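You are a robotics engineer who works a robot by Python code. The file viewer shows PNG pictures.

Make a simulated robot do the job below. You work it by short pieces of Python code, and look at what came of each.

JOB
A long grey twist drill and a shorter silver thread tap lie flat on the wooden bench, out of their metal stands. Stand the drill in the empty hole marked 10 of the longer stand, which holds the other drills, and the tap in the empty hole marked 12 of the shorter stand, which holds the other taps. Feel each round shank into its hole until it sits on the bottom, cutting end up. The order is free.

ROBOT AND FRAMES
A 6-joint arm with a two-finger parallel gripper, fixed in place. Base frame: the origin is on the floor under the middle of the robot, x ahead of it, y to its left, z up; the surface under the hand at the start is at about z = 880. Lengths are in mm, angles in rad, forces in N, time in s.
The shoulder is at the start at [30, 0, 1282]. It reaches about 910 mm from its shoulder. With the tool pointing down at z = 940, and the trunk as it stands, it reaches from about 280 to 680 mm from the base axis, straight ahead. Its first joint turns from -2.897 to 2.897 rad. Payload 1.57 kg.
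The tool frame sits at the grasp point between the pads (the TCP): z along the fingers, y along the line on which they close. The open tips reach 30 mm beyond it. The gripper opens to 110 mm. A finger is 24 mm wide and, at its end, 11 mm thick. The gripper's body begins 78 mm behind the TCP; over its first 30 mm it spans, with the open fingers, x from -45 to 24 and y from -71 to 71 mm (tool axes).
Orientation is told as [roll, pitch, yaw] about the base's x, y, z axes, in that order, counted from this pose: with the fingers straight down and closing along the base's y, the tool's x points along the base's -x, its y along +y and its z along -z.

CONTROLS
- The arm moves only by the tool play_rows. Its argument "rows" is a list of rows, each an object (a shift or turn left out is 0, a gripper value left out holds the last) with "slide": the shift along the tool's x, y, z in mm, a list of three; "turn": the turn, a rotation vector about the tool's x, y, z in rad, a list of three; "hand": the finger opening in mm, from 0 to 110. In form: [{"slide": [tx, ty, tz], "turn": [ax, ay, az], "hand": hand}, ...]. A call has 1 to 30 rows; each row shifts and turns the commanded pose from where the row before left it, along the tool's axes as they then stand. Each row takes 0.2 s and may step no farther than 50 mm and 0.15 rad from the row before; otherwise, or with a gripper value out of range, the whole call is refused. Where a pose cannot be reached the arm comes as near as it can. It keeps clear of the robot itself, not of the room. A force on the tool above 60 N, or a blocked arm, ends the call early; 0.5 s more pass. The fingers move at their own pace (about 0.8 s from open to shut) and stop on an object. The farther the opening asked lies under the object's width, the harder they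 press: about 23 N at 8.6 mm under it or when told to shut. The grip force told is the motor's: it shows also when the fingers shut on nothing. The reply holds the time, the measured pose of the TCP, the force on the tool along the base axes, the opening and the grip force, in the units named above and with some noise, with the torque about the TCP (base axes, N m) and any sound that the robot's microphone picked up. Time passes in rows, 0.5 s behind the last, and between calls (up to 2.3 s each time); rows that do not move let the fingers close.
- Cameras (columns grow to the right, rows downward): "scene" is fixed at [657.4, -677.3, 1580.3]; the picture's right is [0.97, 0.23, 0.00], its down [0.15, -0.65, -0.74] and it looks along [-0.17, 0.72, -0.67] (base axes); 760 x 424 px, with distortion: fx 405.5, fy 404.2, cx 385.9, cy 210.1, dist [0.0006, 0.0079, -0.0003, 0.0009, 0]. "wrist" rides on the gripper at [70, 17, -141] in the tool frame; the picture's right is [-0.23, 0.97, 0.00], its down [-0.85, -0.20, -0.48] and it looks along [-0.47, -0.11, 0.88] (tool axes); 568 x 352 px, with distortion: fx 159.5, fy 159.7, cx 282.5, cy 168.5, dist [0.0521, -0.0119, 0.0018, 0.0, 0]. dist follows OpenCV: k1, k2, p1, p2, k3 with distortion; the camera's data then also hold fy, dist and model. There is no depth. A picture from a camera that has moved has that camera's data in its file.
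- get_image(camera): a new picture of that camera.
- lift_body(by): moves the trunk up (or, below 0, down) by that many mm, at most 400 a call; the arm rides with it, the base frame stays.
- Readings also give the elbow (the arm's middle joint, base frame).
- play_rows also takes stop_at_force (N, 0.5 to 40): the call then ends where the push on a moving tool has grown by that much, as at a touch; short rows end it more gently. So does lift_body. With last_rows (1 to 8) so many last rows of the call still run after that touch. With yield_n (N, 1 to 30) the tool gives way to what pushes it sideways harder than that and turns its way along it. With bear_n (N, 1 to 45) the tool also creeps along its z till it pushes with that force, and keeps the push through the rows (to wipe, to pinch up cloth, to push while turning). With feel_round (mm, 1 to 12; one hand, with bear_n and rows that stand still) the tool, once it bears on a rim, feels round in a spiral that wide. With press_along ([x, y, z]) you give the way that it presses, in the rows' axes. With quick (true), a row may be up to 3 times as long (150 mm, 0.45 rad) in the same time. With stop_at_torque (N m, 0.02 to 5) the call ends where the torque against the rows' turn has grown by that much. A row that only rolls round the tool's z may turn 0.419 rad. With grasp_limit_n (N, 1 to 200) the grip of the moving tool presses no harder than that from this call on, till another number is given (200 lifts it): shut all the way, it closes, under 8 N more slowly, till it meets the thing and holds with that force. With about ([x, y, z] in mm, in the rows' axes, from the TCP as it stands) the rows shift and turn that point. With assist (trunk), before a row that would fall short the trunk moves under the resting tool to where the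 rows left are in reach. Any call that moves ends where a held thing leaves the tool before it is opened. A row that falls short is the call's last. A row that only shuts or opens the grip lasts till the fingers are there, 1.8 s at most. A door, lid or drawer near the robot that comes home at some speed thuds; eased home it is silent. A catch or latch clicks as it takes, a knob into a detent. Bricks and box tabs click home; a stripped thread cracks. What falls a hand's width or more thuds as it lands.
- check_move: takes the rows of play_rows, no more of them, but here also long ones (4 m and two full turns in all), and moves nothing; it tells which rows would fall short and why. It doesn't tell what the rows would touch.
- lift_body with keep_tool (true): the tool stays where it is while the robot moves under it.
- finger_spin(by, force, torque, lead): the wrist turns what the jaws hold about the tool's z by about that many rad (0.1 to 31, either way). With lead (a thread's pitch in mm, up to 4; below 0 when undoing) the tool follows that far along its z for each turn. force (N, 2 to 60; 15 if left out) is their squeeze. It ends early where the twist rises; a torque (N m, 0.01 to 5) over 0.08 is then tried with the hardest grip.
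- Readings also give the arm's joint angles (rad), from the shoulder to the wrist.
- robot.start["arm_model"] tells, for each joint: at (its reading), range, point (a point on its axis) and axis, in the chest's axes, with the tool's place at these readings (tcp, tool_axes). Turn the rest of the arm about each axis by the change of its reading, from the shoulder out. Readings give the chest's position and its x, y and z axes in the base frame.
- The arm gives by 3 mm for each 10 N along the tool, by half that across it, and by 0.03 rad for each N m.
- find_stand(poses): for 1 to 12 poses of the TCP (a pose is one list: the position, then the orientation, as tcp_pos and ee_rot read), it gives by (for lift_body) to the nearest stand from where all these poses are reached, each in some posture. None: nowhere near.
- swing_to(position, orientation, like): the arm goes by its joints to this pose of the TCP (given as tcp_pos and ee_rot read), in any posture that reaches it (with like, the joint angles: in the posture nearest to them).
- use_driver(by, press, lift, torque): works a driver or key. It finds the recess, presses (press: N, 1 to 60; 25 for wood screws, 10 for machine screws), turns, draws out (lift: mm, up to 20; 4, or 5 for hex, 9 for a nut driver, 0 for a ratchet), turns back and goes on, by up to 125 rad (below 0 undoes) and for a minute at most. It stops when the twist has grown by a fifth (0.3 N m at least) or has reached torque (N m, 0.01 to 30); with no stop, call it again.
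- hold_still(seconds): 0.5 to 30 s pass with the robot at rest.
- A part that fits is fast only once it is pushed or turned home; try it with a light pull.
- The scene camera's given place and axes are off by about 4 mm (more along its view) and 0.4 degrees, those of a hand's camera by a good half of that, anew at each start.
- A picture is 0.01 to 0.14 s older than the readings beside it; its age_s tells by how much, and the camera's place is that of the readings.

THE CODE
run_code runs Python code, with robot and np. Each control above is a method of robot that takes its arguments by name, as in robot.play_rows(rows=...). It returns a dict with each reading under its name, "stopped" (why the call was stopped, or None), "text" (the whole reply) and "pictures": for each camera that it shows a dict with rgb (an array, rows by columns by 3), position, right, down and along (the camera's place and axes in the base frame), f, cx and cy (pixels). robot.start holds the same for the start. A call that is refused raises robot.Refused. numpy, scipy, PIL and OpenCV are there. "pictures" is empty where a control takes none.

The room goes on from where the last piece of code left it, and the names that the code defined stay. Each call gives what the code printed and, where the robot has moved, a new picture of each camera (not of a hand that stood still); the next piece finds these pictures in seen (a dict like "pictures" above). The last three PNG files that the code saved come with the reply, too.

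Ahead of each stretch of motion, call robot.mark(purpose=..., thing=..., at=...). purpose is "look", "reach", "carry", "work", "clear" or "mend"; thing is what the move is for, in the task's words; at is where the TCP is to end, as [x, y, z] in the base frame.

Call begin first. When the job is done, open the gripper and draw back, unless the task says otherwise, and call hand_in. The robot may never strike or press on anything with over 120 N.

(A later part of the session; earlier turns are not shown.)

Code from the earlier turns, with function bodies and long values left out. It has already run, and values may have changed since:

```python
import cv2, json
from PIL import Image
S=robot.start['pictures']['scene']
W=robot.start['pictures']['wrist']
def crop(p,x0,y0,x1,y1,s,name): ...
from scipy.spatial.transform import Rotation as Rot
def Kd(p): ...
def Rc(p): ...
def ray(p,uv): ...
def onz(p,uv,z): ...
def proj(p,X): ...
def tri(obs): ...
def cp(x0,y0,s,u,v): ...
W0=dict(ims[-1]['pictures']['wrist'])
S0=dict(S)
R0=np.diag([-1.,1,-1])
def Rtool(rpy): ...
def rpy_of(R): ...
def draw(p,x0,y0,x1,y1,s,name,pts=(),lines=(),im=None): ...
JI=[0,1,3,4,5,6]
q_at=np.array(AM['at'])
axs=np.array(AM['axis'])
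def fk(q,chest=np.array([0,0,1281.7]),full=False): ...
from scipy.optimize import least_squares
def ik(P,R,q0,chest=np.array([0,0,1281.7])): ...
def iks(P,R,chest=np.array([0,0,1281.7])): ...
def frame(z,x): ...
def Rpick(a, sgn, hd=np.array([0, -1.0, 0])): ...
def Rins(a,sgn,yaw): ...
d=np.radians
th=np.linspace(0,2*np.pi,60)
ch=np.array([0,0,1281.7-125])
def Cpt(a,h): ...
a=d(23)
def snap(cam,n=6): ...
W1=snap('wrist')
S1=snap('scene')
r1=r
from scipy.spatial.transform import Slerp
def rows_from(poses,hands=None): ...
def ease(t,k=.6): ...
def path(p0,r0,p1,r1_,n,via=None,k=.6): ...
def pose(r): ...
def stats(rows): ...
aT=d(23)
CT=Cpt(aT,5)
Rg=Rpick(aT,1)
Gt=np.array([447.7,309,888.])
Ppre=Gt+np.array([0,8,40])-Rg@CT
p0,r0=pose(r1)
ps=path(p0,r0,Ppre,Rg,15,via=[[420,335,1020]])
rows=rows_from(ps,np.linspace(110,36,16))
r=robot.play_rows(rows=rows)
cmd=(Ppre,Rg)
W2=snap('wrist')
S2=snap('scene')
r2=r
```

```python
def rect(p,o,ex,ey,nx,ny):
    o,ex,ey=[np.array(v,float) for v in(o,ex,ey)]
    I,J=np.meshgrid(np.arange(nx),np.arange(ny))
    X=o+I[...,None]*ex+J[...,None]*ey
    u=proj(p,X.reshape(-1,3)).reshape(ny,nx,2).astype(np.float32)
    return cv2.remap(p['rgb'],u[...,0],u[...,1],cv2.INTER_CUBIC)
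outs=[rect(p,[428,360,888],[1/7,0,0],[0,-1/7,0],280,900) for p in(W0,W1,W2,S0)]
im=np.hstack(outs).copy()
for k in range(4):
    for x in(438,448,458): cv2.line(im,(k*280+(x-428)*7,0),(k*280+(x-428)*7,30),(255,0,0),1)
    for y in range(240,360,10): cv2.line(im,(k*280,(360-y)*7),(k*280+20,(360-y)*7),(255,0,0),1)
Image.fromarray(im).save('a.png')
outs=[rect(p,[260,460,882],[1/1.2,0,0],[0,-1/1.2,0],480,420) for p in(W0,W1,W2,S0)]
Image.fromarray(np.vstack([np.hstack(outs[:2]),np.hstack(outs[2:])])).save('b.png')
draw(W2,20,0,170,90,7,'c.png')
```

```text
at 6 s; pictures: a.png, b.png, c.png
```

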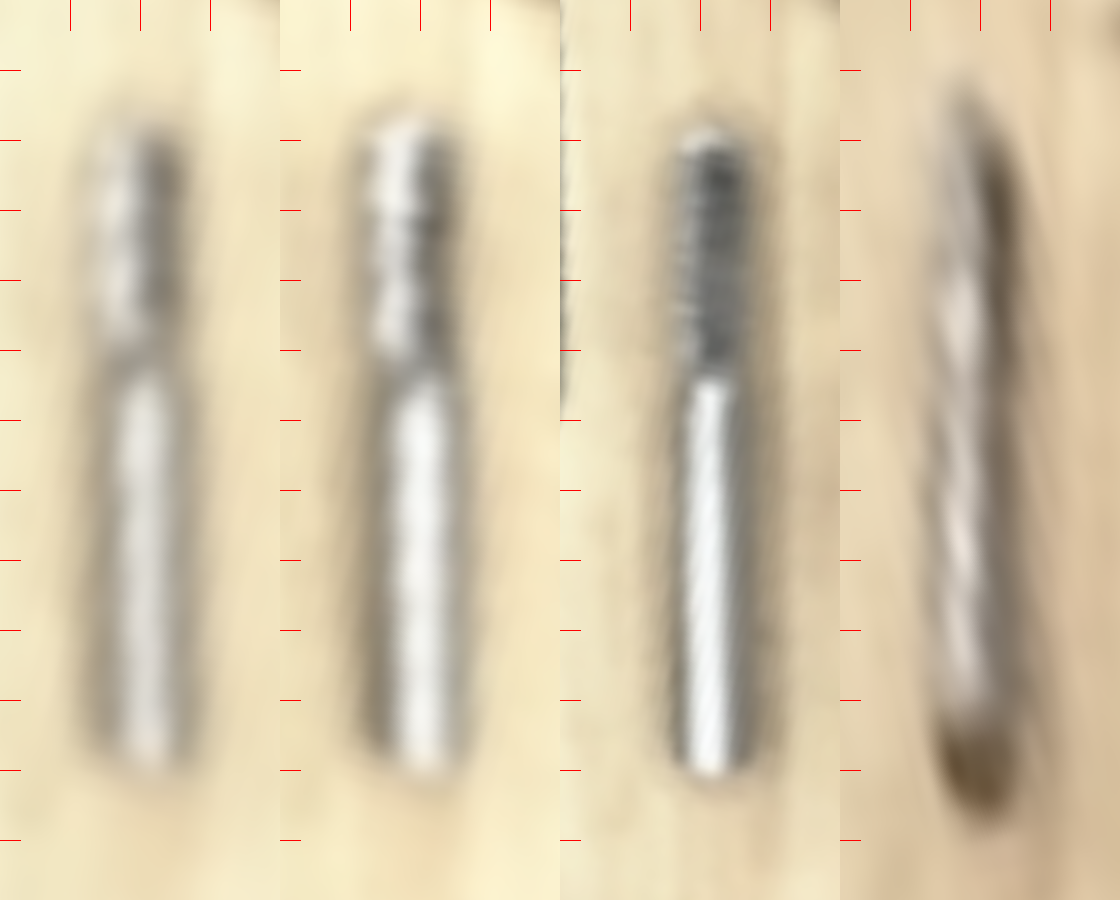

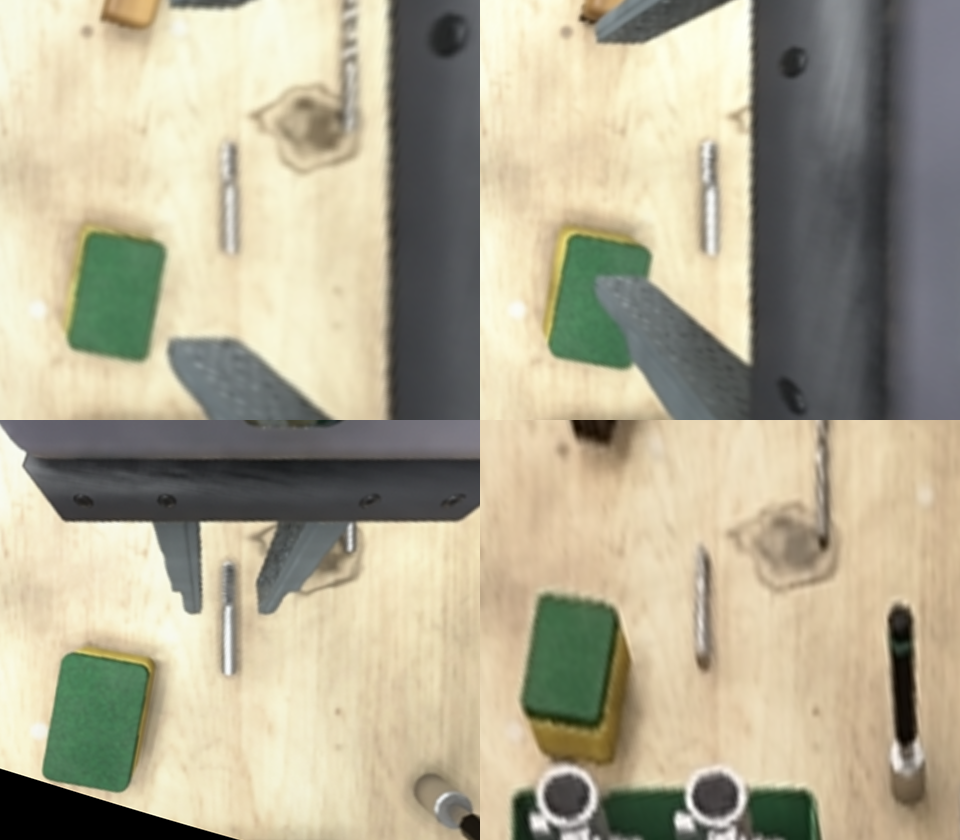

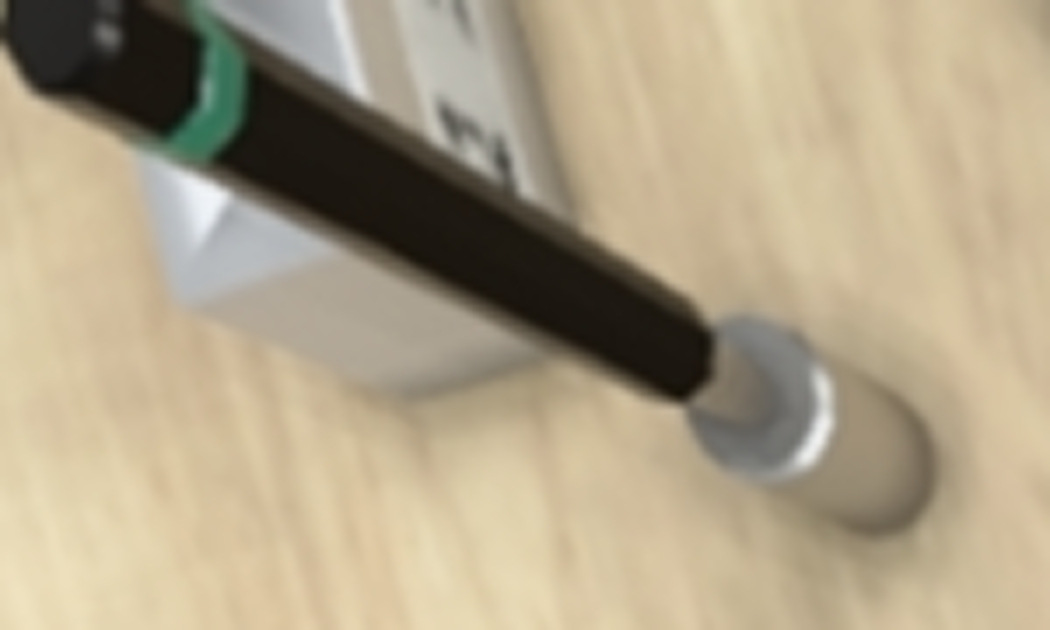

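```python
def fl(r,g): 
    P,R=pose(r);return [[P+R@np.array(q) for q in [(12,y,-30),(12,y,30),(-12,y,30),(-12,y,-30)]]+[] for y in(g/2,-g/2)]+[[P+R@np.array(q) for q in [(12,y,30),(12,y+np.sign(y)*11,30),(12,y+np.sign(y)*11,15)]] for y in(g/2,-g/2)]
draw(W2,240,130,330,200,12,'a.png',lines=fl(r2,36))
ia=Image.open('a.png').copy()
draw(W0,205,145,255,205,12,'t1.png',lines=fl(robot.start,110));draw(W0,320,120,370,180,12,'t2.png',lines=fl(robot.start,110))
Image.fromarray(np.hstack([np.array(Image.open('t1.png')),np.array(Image.open('t2.png'))])).save('b.png')
draw(S2,372,95,422,175,12,'c.png',lines=fl(r2,36))
import os;os.remove('t1.png');os.remove('t2.png')
```

```text
at 6 s; pictures: a.png, b.png, c.png
```

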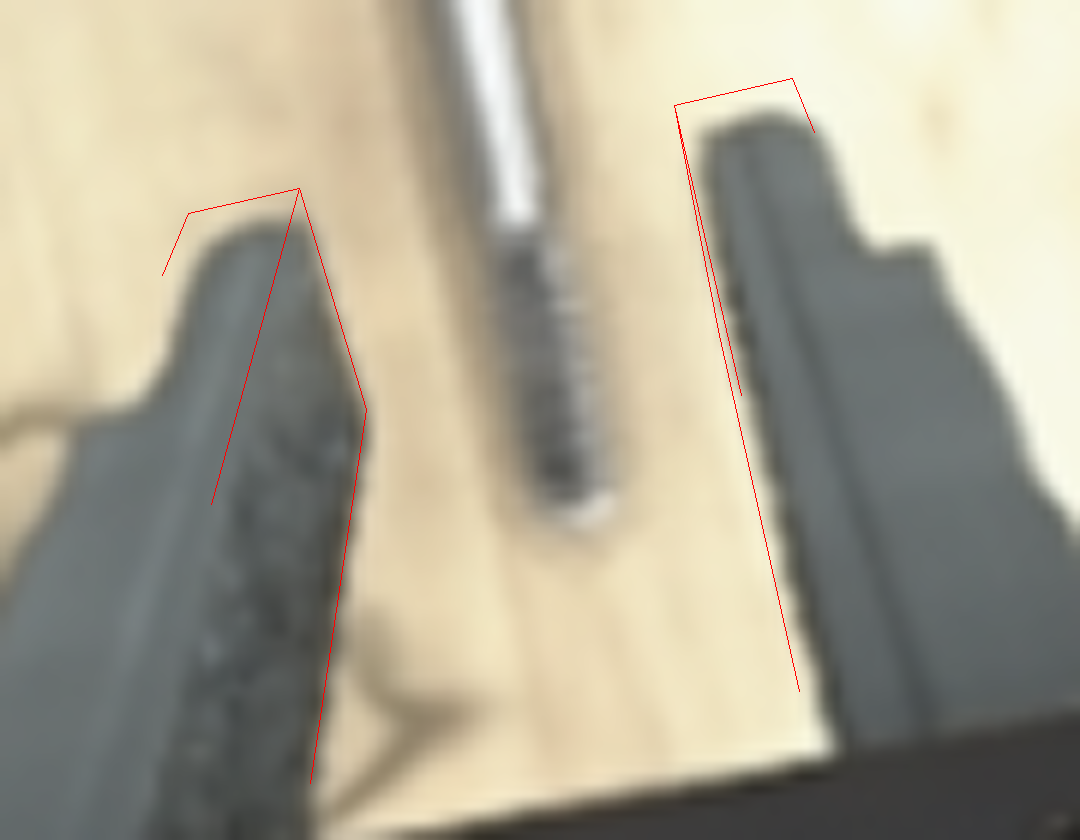

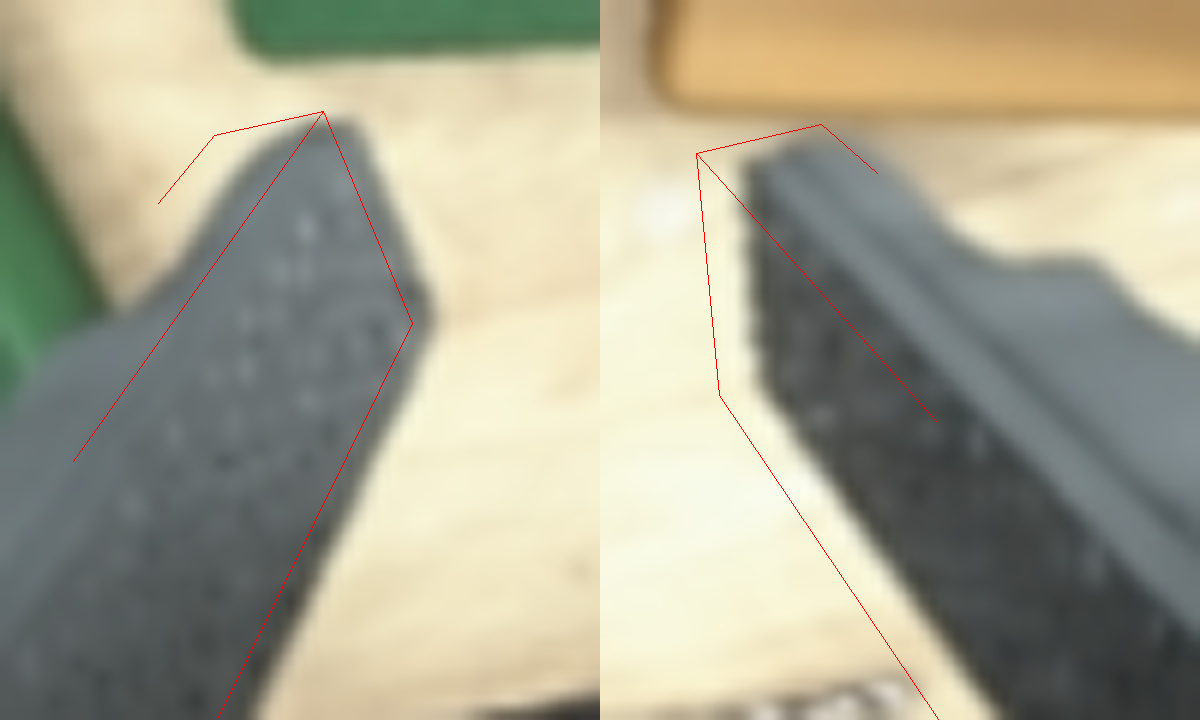

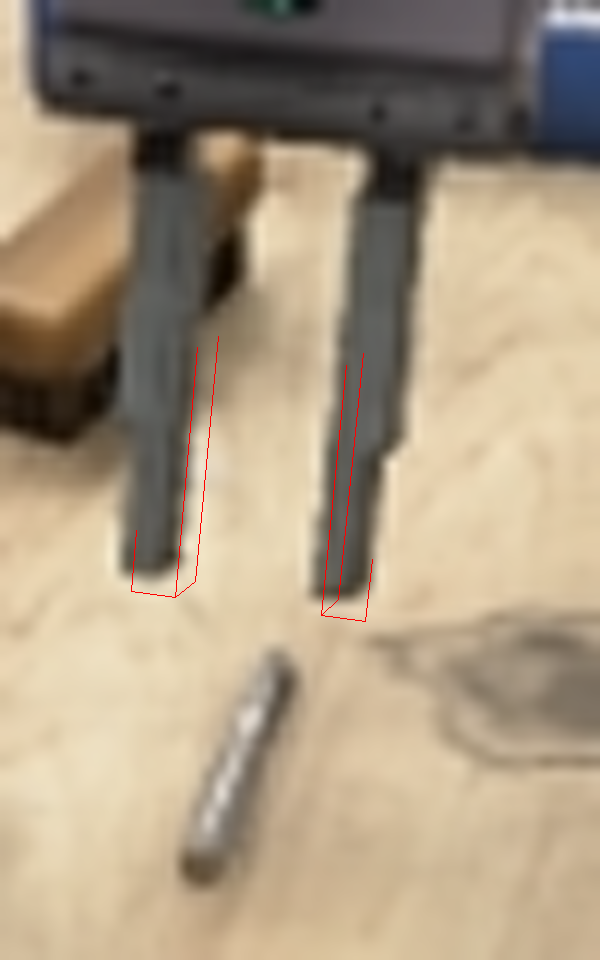

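```python
np.set_printoptions(precision=3,suppress=True)
for r_,p in((robot.start,W),(robot.start,W0),(r1,W1),(r2,W2)):
    P,R=pose(r_);print(R.T@(p['position']-P),(R.T@Rc(p)).T.ravel())
for i in range(4):
    p=robot.get_image(camera='wrist')['pictures']['wrist'];print(p['position'],p['right'],p['along'])
def gray(im): return cv2.cvtColor(im,cv2.COLOR_RGB2GRAY).astype(np.float32)
def benchmask(im):
    f=cv2.GaussianBlur(im,(0,0),1).astype(float);m=(f[...,0]>f[...,2]+14)&(f[...,0]>135)&(f[...,0]>=f[...,1]-6)&(f[...,0]<f[...,2]+75)&(f[...,2]>105)
    return m
def matches(pa,pb,z,x0,x1,y0,y1,half=22,step=18,srch=9,thr=.72):
    nx,ny=int(x1-x0),int(y1-y0);o=[x0,y0,z]
    A=rect(pa,o,[1,0,0],[0,1,0],nx,ny);B=rect(pb,o,[1,0,0],[0,1,0],nx,ny)
    m=(benchmask(A)&benchmask(B)).astype(np.uint8);m=cv2.erode(m,np.ones((9,9),np.uint8))
    hp=lambda g:cv2.GaussianBlur(g,(0,0),2)-cv2.GaussianBlur(g,(0,0),7)
    a,b=hp(gray(A)),hp(gray(B));out=[]
    for y in range(half+srch,ny-half-srch,step):
        for x in range(half+srch,nx-half-srch,step):
            if m[y-half:y+half+1,x-half:x+half+1].mean()<.985: continue
            c=cv2.matchTemplate(b[y-half-srch:y+half+srch+1,x-half-srch:x+half+srch+1],a[y-half:y+half+1,x-half:x+half+1],cv2.TM_CCOEFF_NORMED)
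            j,i=np.unravel_index(c.argmax(),c.shape)
            if c[j,i]<thr or min(i,j)==0 or max(i,j)==2*srch: continue
            g=np.array([c[j,i+1]-c[j,i-1],c[j+1,i]-c[j-1,i]])/2
            hxy=(c[j+1,i+1]+c[j-1,i-1]-c[j+1,i-1]-c[j-1,i+1])/4
            H=-np.array([[c[j,i+1]+c[j,i-1]-2*c[j,i],hxy],[hxy,c[j+1,i]+c[j-1,i]-2*c[j,i]]])
            w,V=np.linalg.eigh(H)
            if w.min()<=2e-3: continue
            dd=np.linalg.solve(H,g)
            if np.abs(dd).max()>1.5: continue
            Xa=np.array([x0+x,y0+y,z],float);Xb=Xa+np.r_[np.array([i,j])-srch+dd,0]
            Wt=V@np.diag(np.sqrt(w/0.08))@V.T
            out.append((proj(pa,Xa)[0],proj(pb,Xb)[0],Wt,Xa,Xb-Xa))
    return out
views={'W0':W0,'W1':W1,'W2':W2,'S':S0}
M={}
for a_,b_ in(('W0','W1'),('W0','W2'),('W1','W2'),('S','W0'),('S','W2'),('S','W1')):
    M[a_,b_]=matches(views[a_],views[b_],882,255,760,-100,700)
    print(a_,b_,len(M[a_,b_]),np.median([m[4] for m in M[a_,b_]],0) if M[a_,b_] else '')
```

```text
[  69.9   18.6 -140.1] [-0.227  0.974 -0.001 -0.856 -0.2   -0.477 -0.465 -0.107  0.879]
[  69.9   18.6 -140.1] [-0.227  0.974 -0.001 -0.856 -0.2   -0.477 -0.465 -0.107  0.879]
[  71.    17.4 -139.9] [-0.227  0.974 -0.002 -0.856 -0.2   -0.477 -0.465 -0.106  0.879]
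[  69.562   16.311 -141.578] [-0.226  0.974 -0.    -0.854 -0.199 -0.48  -0.468 -0.108  0.877]
[ 431.4  313.3 1112. ] [-0.974  0.207 -0.088] [ 0.108  0.088 -0.99 ]
[ 431.4  313.3 1112. ] [-0.974  0.207 -0.088] [ 0.108  0.088 -0.99 ]
[ 431.4  313.3 1112. ] [-0.974  0.207 -0.088] [ 0.108  0.088 -0.99 ]
[ 431.4  313.3 1112. ] [-0.974  0.207 -0.088] [ 0.108  0.088 -0.99 ]
W0 W1 75 [-0.449 -0.344  0.   ]
W0 W2 40 [ 1.135 -1.302  0.   ]
W1 W2 13 [ 1.667 -1.03   0.   ]
S W0 82 [ 2.378 -0.104  0.   ]
S W2 76 [ 1.759 -0.642  0.   ]
S W1 38 [ 2.309 -0.594  0.   ]
at 6 s; pictures: none, as the robot has not moved
```

```python
Mc_R=(R0.T@Rc(W0)); Mc_t=np.array([70,17,-141.])
def toolcam(x=np.zeros(6)):
    Rm=Mc_R@Rot.from_rotvec(x[3:6]).as_matrix()
    p={k:W0[k] for k in('f','fy','cx','cy','dist')};p.update(position=Mc_t+Mc_R@x[:3],right=Rm[:,0],down=Rm[:,1],along=Rm[:,2]);return p
def adj(p,x,n=np.zeros(6)):
    R=Rc(p);q=dict(p);Rm=R@Rot.from_rotvec(x[3:6]+n[3:6]).as_matrix()
    q.update(position=np.array(p['position'])+R@(x[:3]+n[:3]),right=Rm[:,0],down=Rm[:,1],along=Rm[:,2]);return q
def rays(p,U):
    K,dd=Kd(p);n=cv2.undistortPointsIter(np.array(U,float).reshape(-1,1,2),K,dd,None,None,(3,100,1e-9))[:,0]
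    return np.c_[n,np.ones(len(n))]
def hit(p,N,z):
    v=N@Rc(p).T;o=np.array(p['position']);return o+v*((z-o[2])/v[:,2])[:,None]
FF=[((12,-18,30),cp(240,130,12,305,218)),((-12,-18,30),cp(240,130,12,370,420)),((12,18,30),cp(240,130,12,698,128)),
    ((12,-55,30),cp(205,145,12,352,115)),((-12,-55,30),cp(205,145,12,437,315)),((12,55,30),cp(320,120,12,140,160)),((-12,55,30),cp(320,120,12,160,390))]
MM={k:(rays(views[k[0]],[m[0] for m in v]),rays(views[k[1]],[m[1] for m in v]),np.array([m[2] for m in v])) for k,v in M.items() if v}
wn=['W0','W1','W2']
def cams(x):
    c={'S':adj(S0,x[6:12])}
    for i,n in enumerate(wn): c[n]=adj(views[n],x[:6],x[13+6*i:19+6*i])
    return c
def res(x):
    c=cams(x);out=[x[:3]/2,x[3:6]/d(.25),x[6:9]/4,x[9:12]/d(.4)]
    for i in range(len(wn)): out+=[x[13+6*i:16+6*i]/.6,x[16+6*i:19+6*i]/.002]
    for (a_,b_),(Na,Nb,Wt) in MM.items():
        e=(hit(c[a_],Na,882+x[12])-hit(c[b_],Nb,882+x[12]))[:,:2]
        out.append(np.einsum('nij,nj->ni',Wt,e).ravel()/1.0)
    out.append((proj(toolcam(x[:6]),[f[0] for f in FF])-np.array([f[1] for f in FF])).ravel()/.6)
    return np.concatenate(out)
sol=least_squares(res,np.zeros(13+6*len(wn)),loss='soft_l1',x_scale=np.r_[[1,1,1,.003,.003,.003]*2,1,[1,1,1,.003,.003,.003]*len(wn)]);X=sol.x
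cov=np.linalg.inv(sol.jac.T@sol.jac)
print(X[:13],'\n',np.sqrt(np.diag(cov))[:13],'\n',X[13:].reshape(-1,6),np.std(sol.fun));print(sol.fun[-14:].reshape(-1,2)*.6)
C_=cams(X);zb=882+X[12]
outs=[rect(C_[n],[428,360,zb+6],[1/7,0,0],[0,-1/7,0],280,900) for n in('W0','W1','W2','S')]
im=np.hstack(outs).copy()
for k in range(4):
    for x in(438,448,458): cv2.line(im,(k*280+(x-428)*7,0),(k*280+(x-428)*7,900),(255,0,0),1)
    for y in range(240,360,10): cv2.line(im,(k*280,(360-y)*7),(k*280+20,(360-y)*7),(255,0,0),1)
Image.fromarray(im).save('a.png')
```

```text
[-1.456 -0.784  2.299 -0.    -0.    -0.001  1.408  0.187 -0.325 -0.004
  0.001  0.003 -4.564] 
 [0.459 0.568 1.076 0.002 0.002 0.003 3.042 2.309 3.305 0.002 0.002 0.002
 1.443] 
 [[-0.068  0.219 -0.165 -0.001  0.    -0.001]
 [ 0.081  0.367  0.093 -0.001  0.001 -0.   ]
 [ 0.798 -0.038  0.296  0.001  0.     0.001]] 0.3588061440669495
[[ 0.07  -0.934]
 [ 0.269  0.797]
 [-1.038 -0.492]
 [-0.141 -0.452]
 [ 0.138  0.721]
 [-0.272 -0.892]
 [-0.172  0.33 ]]
at 6 s; pictures: a.png
```

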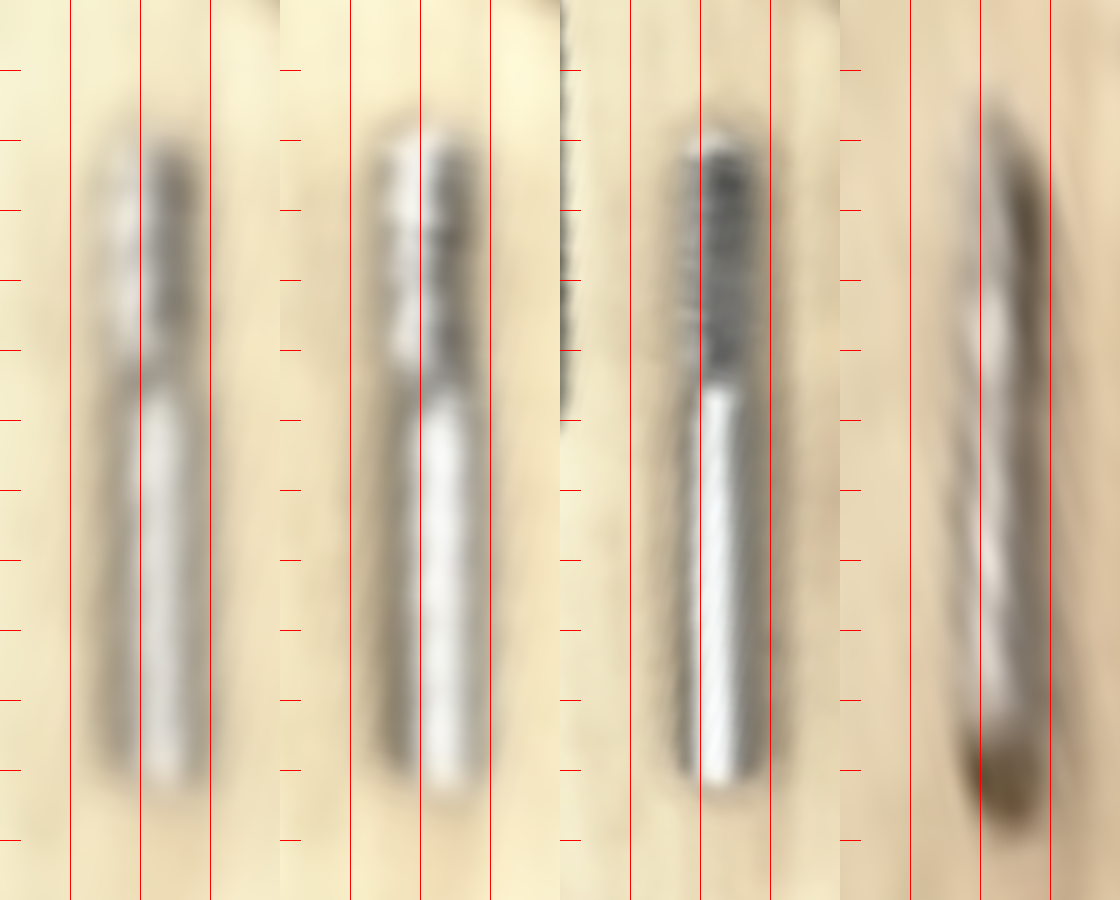

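```python
SC=C_['S']
def vert(p,ub,ut,z0):
    B=onz(p,ub,z0);o,v=ray(p,ut);t=((B-o)[:2]@v[:2])/(v[:2]@v[:2]);return B,o+t*v
print(vert(SC,cp(425,280,9,83,878),cp(425,280,9,97,797),zb))
print(vert(SC,cp(425,280,9,345,927),cp(425,280,9,352,853),zb))
print(vert(SC,cp(425,185,9,200,915),cp(425,185,9,217,827),zb))
for z in(905,908,912,916,920):
    print(z,onz(SC,cp(425,280,9,231,741),z),onz(SC,cp(425,185,9,325,787),z))
print(tri([(SC,cp(425,185,9,487,168)),(C_['W2'],cp(20,0,7,178,300))]))
print(onz(C_['W2'],cp(20,0,7,410,400),zb))
```

```text
(array([ 666.023, -336.888,  877.436]), array([ 666.081, -336.889,  911.08 ]))
(array([ 717.006, -335.12 ,  877.436]), array([ 714.646, -334.736,  906.601]))
(array([ 665.365, -133.52 ,  877.436]), array([ 665.955, -133.528,  910.901]))
905 [ 689.963 -316.665  905.   ] [ 689.379 -111.208  905.   ]
908 [ 689.825 -318.267  908.   ] [ 689.243 -113.722  908.   ]
912 [ 689.64  -320.403  912.   ] [ 689.063 -117.075  912.   ]
916 [ 689.456 -322.539  916.   ] [ 688.882 -120.428  916.   ]
920 [ 689.272 -324.676  920.   ] [ 688.701 -123.781  920.   ]
(array([712.952, 114.595, 910.177]), [np.float64(0.2978621397354064), np.float64(0.2978621397354419)])
[713.974 114.563 877.436]
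at 6 s; pictures: none, as the robot has not moved
```

```python
corner=np.array([-12,0,30.])
def Pat(G,R,C): return np.array(G,float)-R@C
Gt=np.array([450.5,302,888.5])
P1=Pat(Gt,Rg,CT);print('corner z',(P1+Rg@corner)[2])
robot.mark(purpose='reach',thing='thread tap',at=(P1-[0,0,5.5]).tolist())
ps=path(cmd[0],Rg,P1,Rg,5,via=[P1+[0,2,18]],k=.5)
r=robot.play_rows(rows=rows_from(ps,np.linspace(36,24,6)));print(r['text']);cmd=(P1,Rg)
ps=[(P1-np.array([0,0,1.0*i]),Rg) for i in range(11)]
r=robot.play_rows(rows=rows_from(ps),stop_at_force=2.5);print(r['text'])
P,R=pose(r);print('corner',P+R@corner)
W3=snap('wrist');r3=r
draw(adj(W3,X[:6]),220,60,350,200,7,'a.png',lines=fl(r,24))
```

```text
corner z 883.5
clock: 7.2
tcp_pos: [450.6, 308.7, 914.4]
ee_rot: [-0.005, 0.399, 1.569]
force: [-0.9, 0.1, -0.2]
torque: [-0.01, -0.01, 0.01]
finger_gap: 29.0
grasp_force: 0.0
joint angles: [-0.766, 1.021, 0.0, 1.227, -0.714, 1.414, -1.051]
elbow: [252.9, 216.4, 1305.2]
joints allow a turn about the tool's z of: [4.014, -1.92]
trunk travel left (down, up): [-150.0, 440.0]
chest position: [-0.3, 0.3, 1158.9]
chest axes: [[1.0, 0.0, 0.0], [0.0, 1.0, 0.0], [0.0, 0.0, 1.0]]
clock: 8.7
tcp_pos: [450.2, 308.9, 911.9]
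ee_rot: [-0.005, 0.399, 1.568]
force: [0.0, -0.6, 0.9]
torque: [0.0, 0.04, 0.01]
finger_gap: 24.3
grasp_force: 0.1
joint angles: [-0.766, 1.025, 0.0, 1.225, -0.712, 1.41, -1.047]
elbow: [255.6, 218.4, 1306.5]
joints allow a turn about the tool's z of: [4.014, -1.92]
trunk travel left (down, up): [-153.0, 437.0]
chest position: [-0.4, 0.2, 1158.9]
chest axes: [[1.0, 0.0, 0.0001], [0.0, 1.0, 0.0001], [-0.0001, -0.0001, 1.0]]
stopped in row 5: the force on the tool changed by as much as was asked; the commanded pose now lies on the row's line, as far along as the tool got
corner [450.348 308.302 879.595]
at 9 s; pictures: scene, wrist, a.png
```

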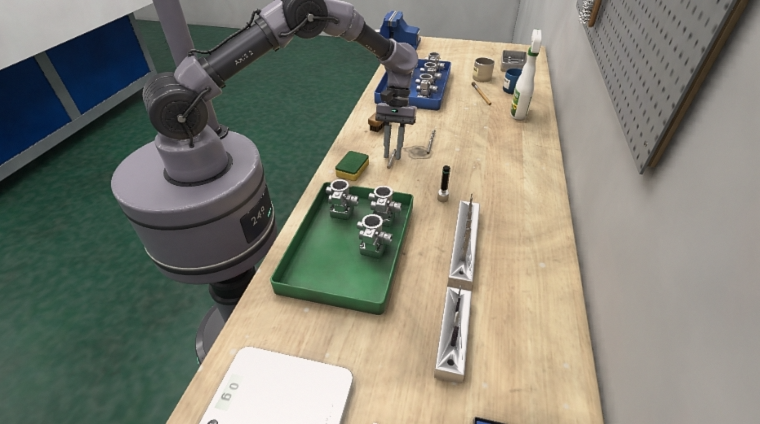

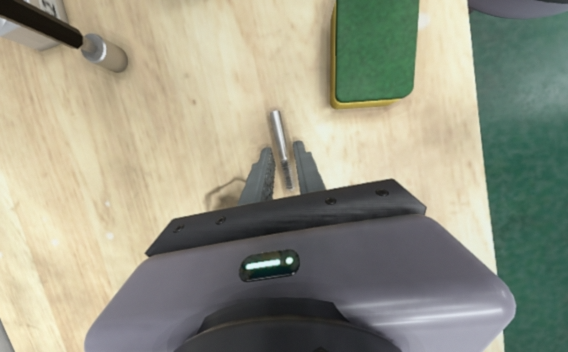

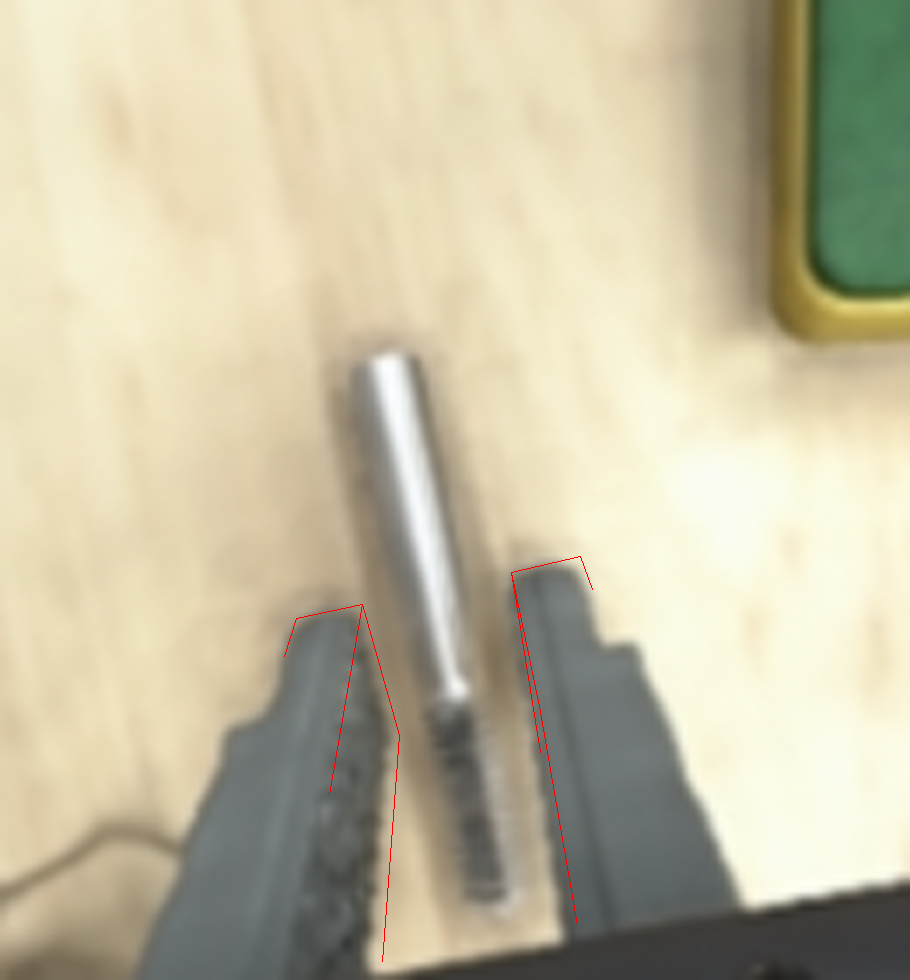

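```python
r=robot.play_rows(rows=[{'slide':(Rg.T@np.array([0,0,.2])).tolist(),'hand':10},{'hand':0}]);print(r['text'])
W4=snap('wrist');r4=r;P,R=pose(r);print('corner',P+R@corner)
draw(adj(W4,X[:6]),220,60,350,200,7,'a.png',lines=fl(r,r['finger_gap']))
```

```text
clock: 10.2
tcp_pos: [450.2, 308.9, 911.8]
ee_rot: [-0.005, 0.399, 1.568]
force: [-1.6, 0.0, 0.1]
torque: [0.02, 0.01, -0.02]
finger_gap: 10.9
grasp_force: 23.0
joint angles: [-0.766, 1.025, 0.0, 1.227, -0.712, 1.41, -1.047]
elbow: [255.6, 218.4, 1306.5]
joints allow a turn about the tool's z of: [4.014, -1.92]
trunk travel left (down, up): [-153.0, 437.0]
chest position: [-0.3, 0.3, 1158.9]
chest axes: [[1.0, 0.0, 0.0], [0.0, 1.0, 0.0], [0.0, 0.0, 1.0]]
corner [450.348 308.302 879.495]
at 10 s; pictures: scene, wrist, a.png
```

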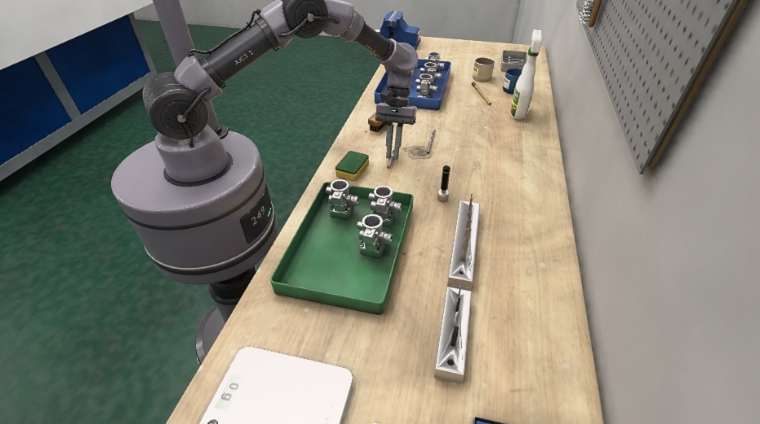

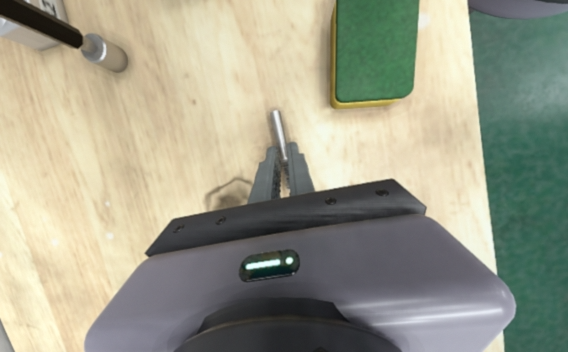

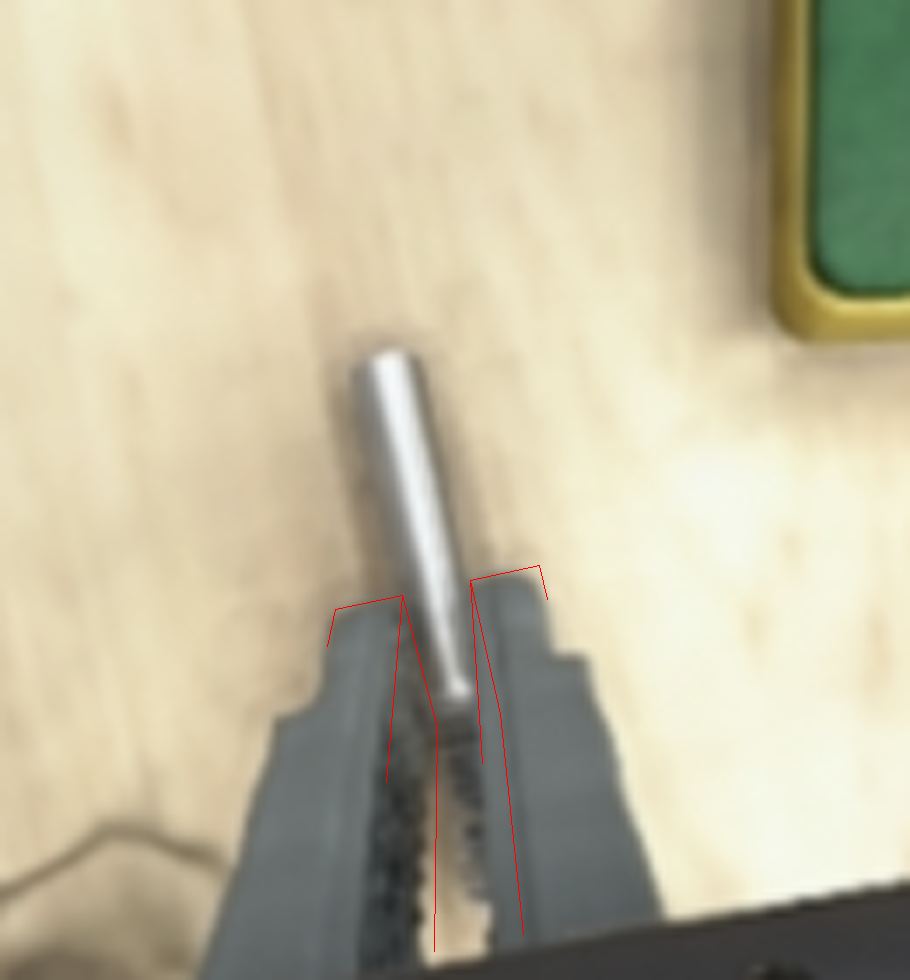

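```python
np.set_printoptions(precision=2,suppress=True)
ch=np.array([-.3,.3,1159.])
P4,R4=pose(r4)
W4c=adj(W4,X[:6])
print(onz(W4c,cp(220,60,7,388,352),886),onz(W4c,cp(220,60,7,455,700),886))
sT=R4.T@np.array([0,-1.,0]);sT[1]=0;sT/=np.linalg.norm(sT)
ET=R4.T@(np.array([450.4,249.3,885.6])-P4);print(sT,np.degrees(np.arctan2(sT[2],sT[0])),ET)
aTe=np.arctan2(sT[2],sT[0])
HT=np.array([689.7,-319.5,911.])
yawT=d(8)
RiT=Rins(aTe,1,yawT);print(RiT@sT)
q4=np.array(r4['joint angles'])
def sim(qa,qb,E,s,Lr,n=12):
    for t in np.linspace(0,1,n+1):
        q=qa+(qb-qa)*t;p,R_=fk(q,ch);print('%.2f'%t,'tcp',p.round(),'shank',(p+R_@E).round(),'tip',(p+R_@(E-s*Lr)).round(),'cam',(p+R_@np.array([95,17,-160])).round())
Pl=P4+np.array([0,-15,110]);ql,e=ik(Pl,Rg,q4,ch)
PpreT=HT+np.array([-22,-3,55])-RiT@ET;qp,e=ik(PpreT,RiT,[.7,1.1,0,1.4,-.9,-1,.9],ch);print(ql,qp,e)
sim(ql,qp,ET,sT,92)
```

```text
[450.37 248.88 886.  ] [451.25 304.26 886.  ]
[0.92 0.   0.39] 22.86149780172745 [44.74 -0.13 47.3 ]
[-0. -0. -1.]
[-0.75  0.83  0.    1.24 -0.78  1.63 -1.21] [ 0.74  0.92  0.    1.51 -1.05 -0.97  1.01] 7.039438820094473e-12
0.00 tcp [ 450.  294. 1022.] shank [450. 234. 996.] tip [450. 326. 996.] cam [ 433.  269. 1206.]
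0.08 tcp [ 523.  245. 1010.] shank [521. 186. 981.] tip [531. 277. 985.] cam [ 471.  217. 1187.]
0.17 tcp [ 587.  190. 1002.] shank [584. 133. 970.] tip [602. 223. 981.] cam [ 502.  161. 1166.]
0.25 tcp [641. 132. 997.] shank [637.  78. 961.] tip [663. 164. 982.] cam [ 529.  103. 1144.]
0.33 tcp [684.  72. 995.] shank [682.  21. 955.] tip [711. 102. 986.] cam [ 549.   44. 1121.]
0.42 tcp [716.  11. 996.] shank [716. -36. 951.] tip [746.  40. 993.] cam [ 563.  -15. 1099.]
0.50 tcp [738. -49. 998.] shank [740. -91. 948.] tip [ 770.  -22. 1001.] cam [ 571.  -73. 1078.]
0.58 tcp [ 747. -107. 1001.] shank [ 753. -143.  947.] tip [ 780.  -83. 1011.] cam [ 571. -129. 1059.]
0.67 tcp [ 746. -161. 1005.] shank [ 756. -191.  948.] tip [ 778. -141. 1021.] cam [ 564. -181. 1041.]
0.75 tcp [ 735. -211. 1009.] shank [ 749. -234.  950.] tip [ 766. -194. 1031.] cam [ 549. -228. 1027.]
0.83 tcp [ 713. -256. 1014.] shank [ 731. -270.  954.] tip [ 742. -243. 1041.] cam [ 526. -270. 1015.]
0.92 tcp [ 681. -294. 1020.] shank [ 704. -300.  959.] tip [ 709. -286. 1050.] cam [ 495. -305. 1006.]
1.00 tcp [ 642. -326. 1026.] shank [ 668. -323.  966.] tip [ 668. -322. 1058.] cam [ 457. -335. 1000.]
at 10 s; pictures: none, as the robot has not moved
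```

```python
def simc(ps,q,E,s,Lr,every=1):
    qs=[]
    for i,(p,R_) in enumerate(ps):
        q,e=ik(p,R_,q,ch);qs.append(q)
        if i%every==0: print(i,q[JI],'%.3f'%e,'tcp',p.round(),'shank',(p+R_@E).round(),'tip',(p+R_@(E-s*Lr)).round(),'cam',(p+R_@np.array([95,17,-160])).round())
    print('max dq',np.abs(np.diff(qs,axis=0)).max(0));return qs
def bez(cps,t):
    c=[np.array(x,float) for x in cps]
    while len(c)>1: c=[(1-t)*c[j]+t*c[j+1] for j in range(len(c)-1)]
    return c[0]
def smooth(t,a=0,b=1):
    t=np.clip((t-a)/(b-a),0,1);return ease(t,.7)
def arc(cps,n,k=.6):
    tt=np.linspace(0,1,400);B=np.array([bez(cps,t) for t in tt]);s=np.r_[0,np.cumsum(np.linalg.norm(np.diff(B,axis=0),axis=1))]
    return [bez(cps,np.interp(ease(i/n,k)*s[-1],s,tt)) for i in range(n+1)]
def Rgen(yaw,pitch):  # yaw: heading of the side opposite the camera; pitch: fingers' angle from straight down toward that heading
    return Rot.from_euler('z',yaw).as_matrix()@Rot.from_euler('y',-pitch).as_matrix()@R0
print(np.abs(Rgen(d(90),-aT)-Rg).max(),np.abs(Rgen(yawT,d(90)-aTe)-RiT).max())
n=28
pp=arc([P4,P4+[0,-5,250],[520,60,1150],[600,-300,1130],PpreT],n)
ps=[(pp[i],Rgen(d(90)+(yawT-d(90))*smooth(i/n,.06,1),-aT+(d(90)-aTe+aT)*smooth(i/n,.1,1))) for i in range(n+1)]
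print(stats(rows_from(ps)));qs=simc(ps,q4,ET,sT,92)
```

```text
2.220446049250313e-16 1.1102230246251565e-16
(np.float64(37.48974531623863), np.float64(0.11161036997622828))
0 [-0.76  1.03  1.22 -0.71  1.42 -1.05] 0.000 tcp [450. 309. 912.] shank [450. 249. 886.] tip [450. 341. 886.] cam [ 433.  284. 1096.]
1 [-0.76  1.    1.22 -0.72  1.44 -1.07] 0.000 tcp [450. 308. 925.] shank [450. 249. 899.] tip [450. 341. 899.] cam [ 433.  283. 1110.]
2 [-0.76  0.97  1.23 -0.73  1.48 -1.09] 0.000 tcp [451. 307. 942.] shank [450. 247. 916.] tip [451. 339. 916.] cam [ 433.  282. 1126.]
3 [-0.75  0.94  1.23 -0.73  1.52 -1.11] 0.000 tcp [451. 304. 962.] shank [450. 244. 935.] tip [452. 336. 935.] cam [ 434.  279. 1146.]
4 [-0.73  0.89  1.25 -0.72  1.54 -1.12] 0.000 tcp [453. 298. 984.] shank [449. 239. 956.] tip [455. 331. 958.] cam [ 434.  269. 1167.]
5 [-0.7   0.82  1.28 -0.69  1.54 -1.13] 0.000 tcp [ 455.  289. 1007.] shank [450. 231. 977.] tip [459. 322. 983.] cam [ 435.  254. 1190.]
6 [-0.66  0.76  1.31 -0.66  1.54 -1.13] 0.000 tcp [ 459.  274. 1031.] shank [451. 219. 999.] tip [ 464.  309. 1009.] cam [ 436.  233. 1212.]
7 [-0.61  0.69  1.36 -0.62  1.52 -1.14] 0.000 tcp [ 464.  255. 1054.] shank [ 454.  201. 1018.] tip [ 471.  291. 1033.] cam [ 437.  205. 1232.]
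8 [-0.54  0.61  1.41 -0.56  1.48 -1.16] 0.000 tcp [ 471.  231. 1073.] shank [ 458.  180. 1035.] tip [ 480.  267. 1055.] cam [ 438.  173. 1248.]
9 [-0.47  0.55  1.47 -0.5   1.44 -1.17] 0.000 tcp [ 478.  203. 1089.] shank [ 463.  155. 1048.] tip [ 490.  239. 1073.] cam [ 439.  136. 1260.]
10 [-0.38  0.49  1.52 -0.43  1.38 -1.2 ] 0.000 tcp [ 486.  171. 1102.] shank [ 469.  127. 1057.] tip [ 501.  208. 1089.] cam [ 439.   96. 1267.]
11 [-0.28  0.44  1.57 -0.35  1.32 -1.23] 0.000 tcp [ 495.  138. 1112.] shank [ 477.   98. 1063.] tip [ 513.  174. 1101.] cam [ 438.   55. 1269.]
12 [-0.17  0.4   1.61 -0.26  1.26 -1.28] 0.000 tcp [ 504.  103. 1118.] shank [ 485.   68. 1067.] tip [ 525.  139. 1111.] cam [ 435.   14. 1268.]
13 [-0.06  0.37  1.64 -0.16  1.2  -1.34] 0.000 tcp [ 514.   67. 1123.] shank [ 495.   38. 1068.] tip [ 537.  102. 1119.] cam [ 432.  -26. 1263.]
14 [ 0.04  0.36  1.67 -0.04  1.14 -1.41] 0.000 tcp [ 524.   31. 1125.] shank [ 505.    7. 1068.] tip [ 549.   64. 1124.] cam [ 429.  -65. 1254.]
15 [ 0.15  0.36  1.69  0.08  1.09 -1.49] 0.000 tcp [ 533.   -5. 1126.] shank [ 516.  -25. 1066.] tip [ 561.   26. 1128.] cam [ 425. -102. 1243.]
16 [ 0.25  0.37  1.7   0.2   1.04 -1.57] 0.000 tcp [ 543.  -41. 1125.] shank [ 528.  -56. 1063.] tip [ 573.  -13. 1131.] cam [ 421. -136. 1230.]
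17 [ 0.34  0.39  1.71  0.34  1.   -1.67] 0.000 tcp [ 553.  -76. 1122.] shank [ 541.  -86. 1059.] tip [ 584.  -51. 1132.] cam [ 418. -167. 1214.]
18 [ 0.43  0.43  1.71  0.47  0.97 -1.77] 0.000 tcp [ 562. -111. 1119.] shank [ 554. -117. 1054.] tip [ 594.  -88. 1132.] cam [ 415. -196. 1197.]
19 [ 0.5   0.47  1.7   0.61  0.94 -1.87] 0.000 tcp [ 572. -144. 1114.] shank [ 567. -147. 1049.] tip [ 604. -124. 1130.] cam [ 414. -222. 1178.]
20 [ 0.56  0.51  1.69  0.75  0.93 -1.98] 0.000 tcp [ 581. -176. 1108.] shank [ 581. -176. 1043.] tip [ 614. -158. 1127.] cam [ 415. -245. 1158.]
21 [ 0.62  0.56  1.67  0.89  0.92 -2.08] 0.000 tcp [ 590. -206. 1101.] shank [ 594. -204. 1036.] tip [ 622. -191. 1123.] cam [ 417. -266. 1138.]
22 [ 0.66  0.61  1.65  1.02  0.91 -2.18] 0.000 tcp [ 599. -233. 1093.] shank [ 608. -230. 1028.] tip [ 630. -221. 1117.] cam [ 421. -284. 1117.]
23 [ 0.69  0.67  1.63  1.14  0.92 -2.28] 0.000 tcp [ 607. -258. 1084.] shank [ 620. -254. 1020.] tip [ 638. -248. 1110.] cam [ 426. -300. 1097.]
24 [ 0.71  0.73  1.6   1.25  0.92 -2.37] 0.000 tcp [ 616. -280. 1073.] shank [ 632. -276. 1010.] tip [ 645. -272. 1101.] cam [ 432. -313. 1076.]
25 [ 0.73  0.78  1.57  1.35  0.93 -2.45] 0.000 tcp [ 623. -298. 1062.] shank [ 643. -294. 1000.] tip [ 652. -292. 1092.] cam [ 438. -323. 1055.]
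26 [ 0.74  0.84  1.55  1.44  0.95 -2.53] 0.000 tcp [ 631. -312. 1050.] shank [ 653. -308.  989.] tip [ 658. -307. 1081.] cam [ 445. -330. 1035.]
27 [ 0.74  0.88  1.52  1.52  0.96 -2.59] 0.000 tcp [ 637. -321. 1037.] shank [ 661. -318.  977.] tip [ 663. -317. 1069.] cam [ 452. -334. 1016.]
28 [ 0.74  0.92  1.51  1.58  0.97 -2.65] 0.000 tcp [ 642. -326. 1026.] shank [ 668. -322.  966.] tip [ 668. -322. 1058.] cam [ 457. -335. 1000.]
max dq [0.11 0.07 0.   0.05 0.14 0.06 0.1 ]
at 10 s; pictures: none, as the robot has not moved
```

```python
def ax6(q):
    Rr=np.eye(3)
    for i in JI[:4]: Rr=Rr@Rot.from_rotvec(axs[i]/np.linalg.norm(axs[i])*(q[i]-q_at[i])).as_matrix()
    return Rr@axs[5]
print(ax6(qs[-1]),ax6(qp),fk(qs[-1],ch,True)[2])
rows=rows_from(ps);c=robot.check_move(rows=rows);print(c['text'])
if 'every row' in c['text']:
    robot.mark(purpose='carry',thing='thread tap',at=(HT+[0,0,-28]-RiT@ET).tolist())
    r=robot.play_rows(rows=rows);print(r['text']);r5=r;cmd=ps[-1]
    W5=snap('wrist');S5=snap('scene');P,R=pose(r);print(P-cmd[0],Rot.from_matrix(R@cmd[1].T).as_rotvec(),'axis',R@sT)
    W5c=adj(W5,X[:6]);S5c=adj(S5,X[6:12])
    draw(W5c,200,40,400,200,5,'a.png',pts=[HT,P+R@ET])
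    draw(S5c,400,270,500,390,8,'b.png',pts=[HT,P+R@ET,P+R@(ET-92*sT)])
```

```text
[ 0.72 -0.67  0.18] [ 0.11  0.48 -0.87] [array([ 29.7,   0.3, 997.1]), array([  29.7,    0.3, 1159. ]), array([ 247.66, -199.42, 1337.1 ]), array([ 316.73, -262.64, 1283.82]), array([ 420.02, -357.21, 1120.03]), array([ 483.9 , -348.22, 1092.86])]
every row is in reach
clock: 16.4
tcp_pos: [641.9, -327.8, 1025.0]
ee_rot: [0.006, -1.166, 0.131]
force: [-0.7, 0.4, -0.5]
torque: [0.02, 0.02, 0.01]
finger_gap: 10.9
grasp_force: 23.0
joint angles: [0.744, 0.923, 0.0, 1.51, 1.574, 0.963, -2.641]
elbow: [246.4, -198.7, 1336.7]
joints allow a turn about the tool's z of: [5.585, -0.349]
trunk travel left (down, up): [-153.0, 437.0]
chest position: [-0.1, 0.2, 1158.9]
chest axes: [[1.0, 0.0, -0.0001], [0.0, 1.0, 0.0001], [0.0001, -0.0001, 1.0]]
[ 0.16 -1.78 -0.6 ] [ 0.    0.01 -0.  ] axis [-0.01  0.   -1.  ]
at 16 s; pictures: scene, wrist, a.png, b.png
```

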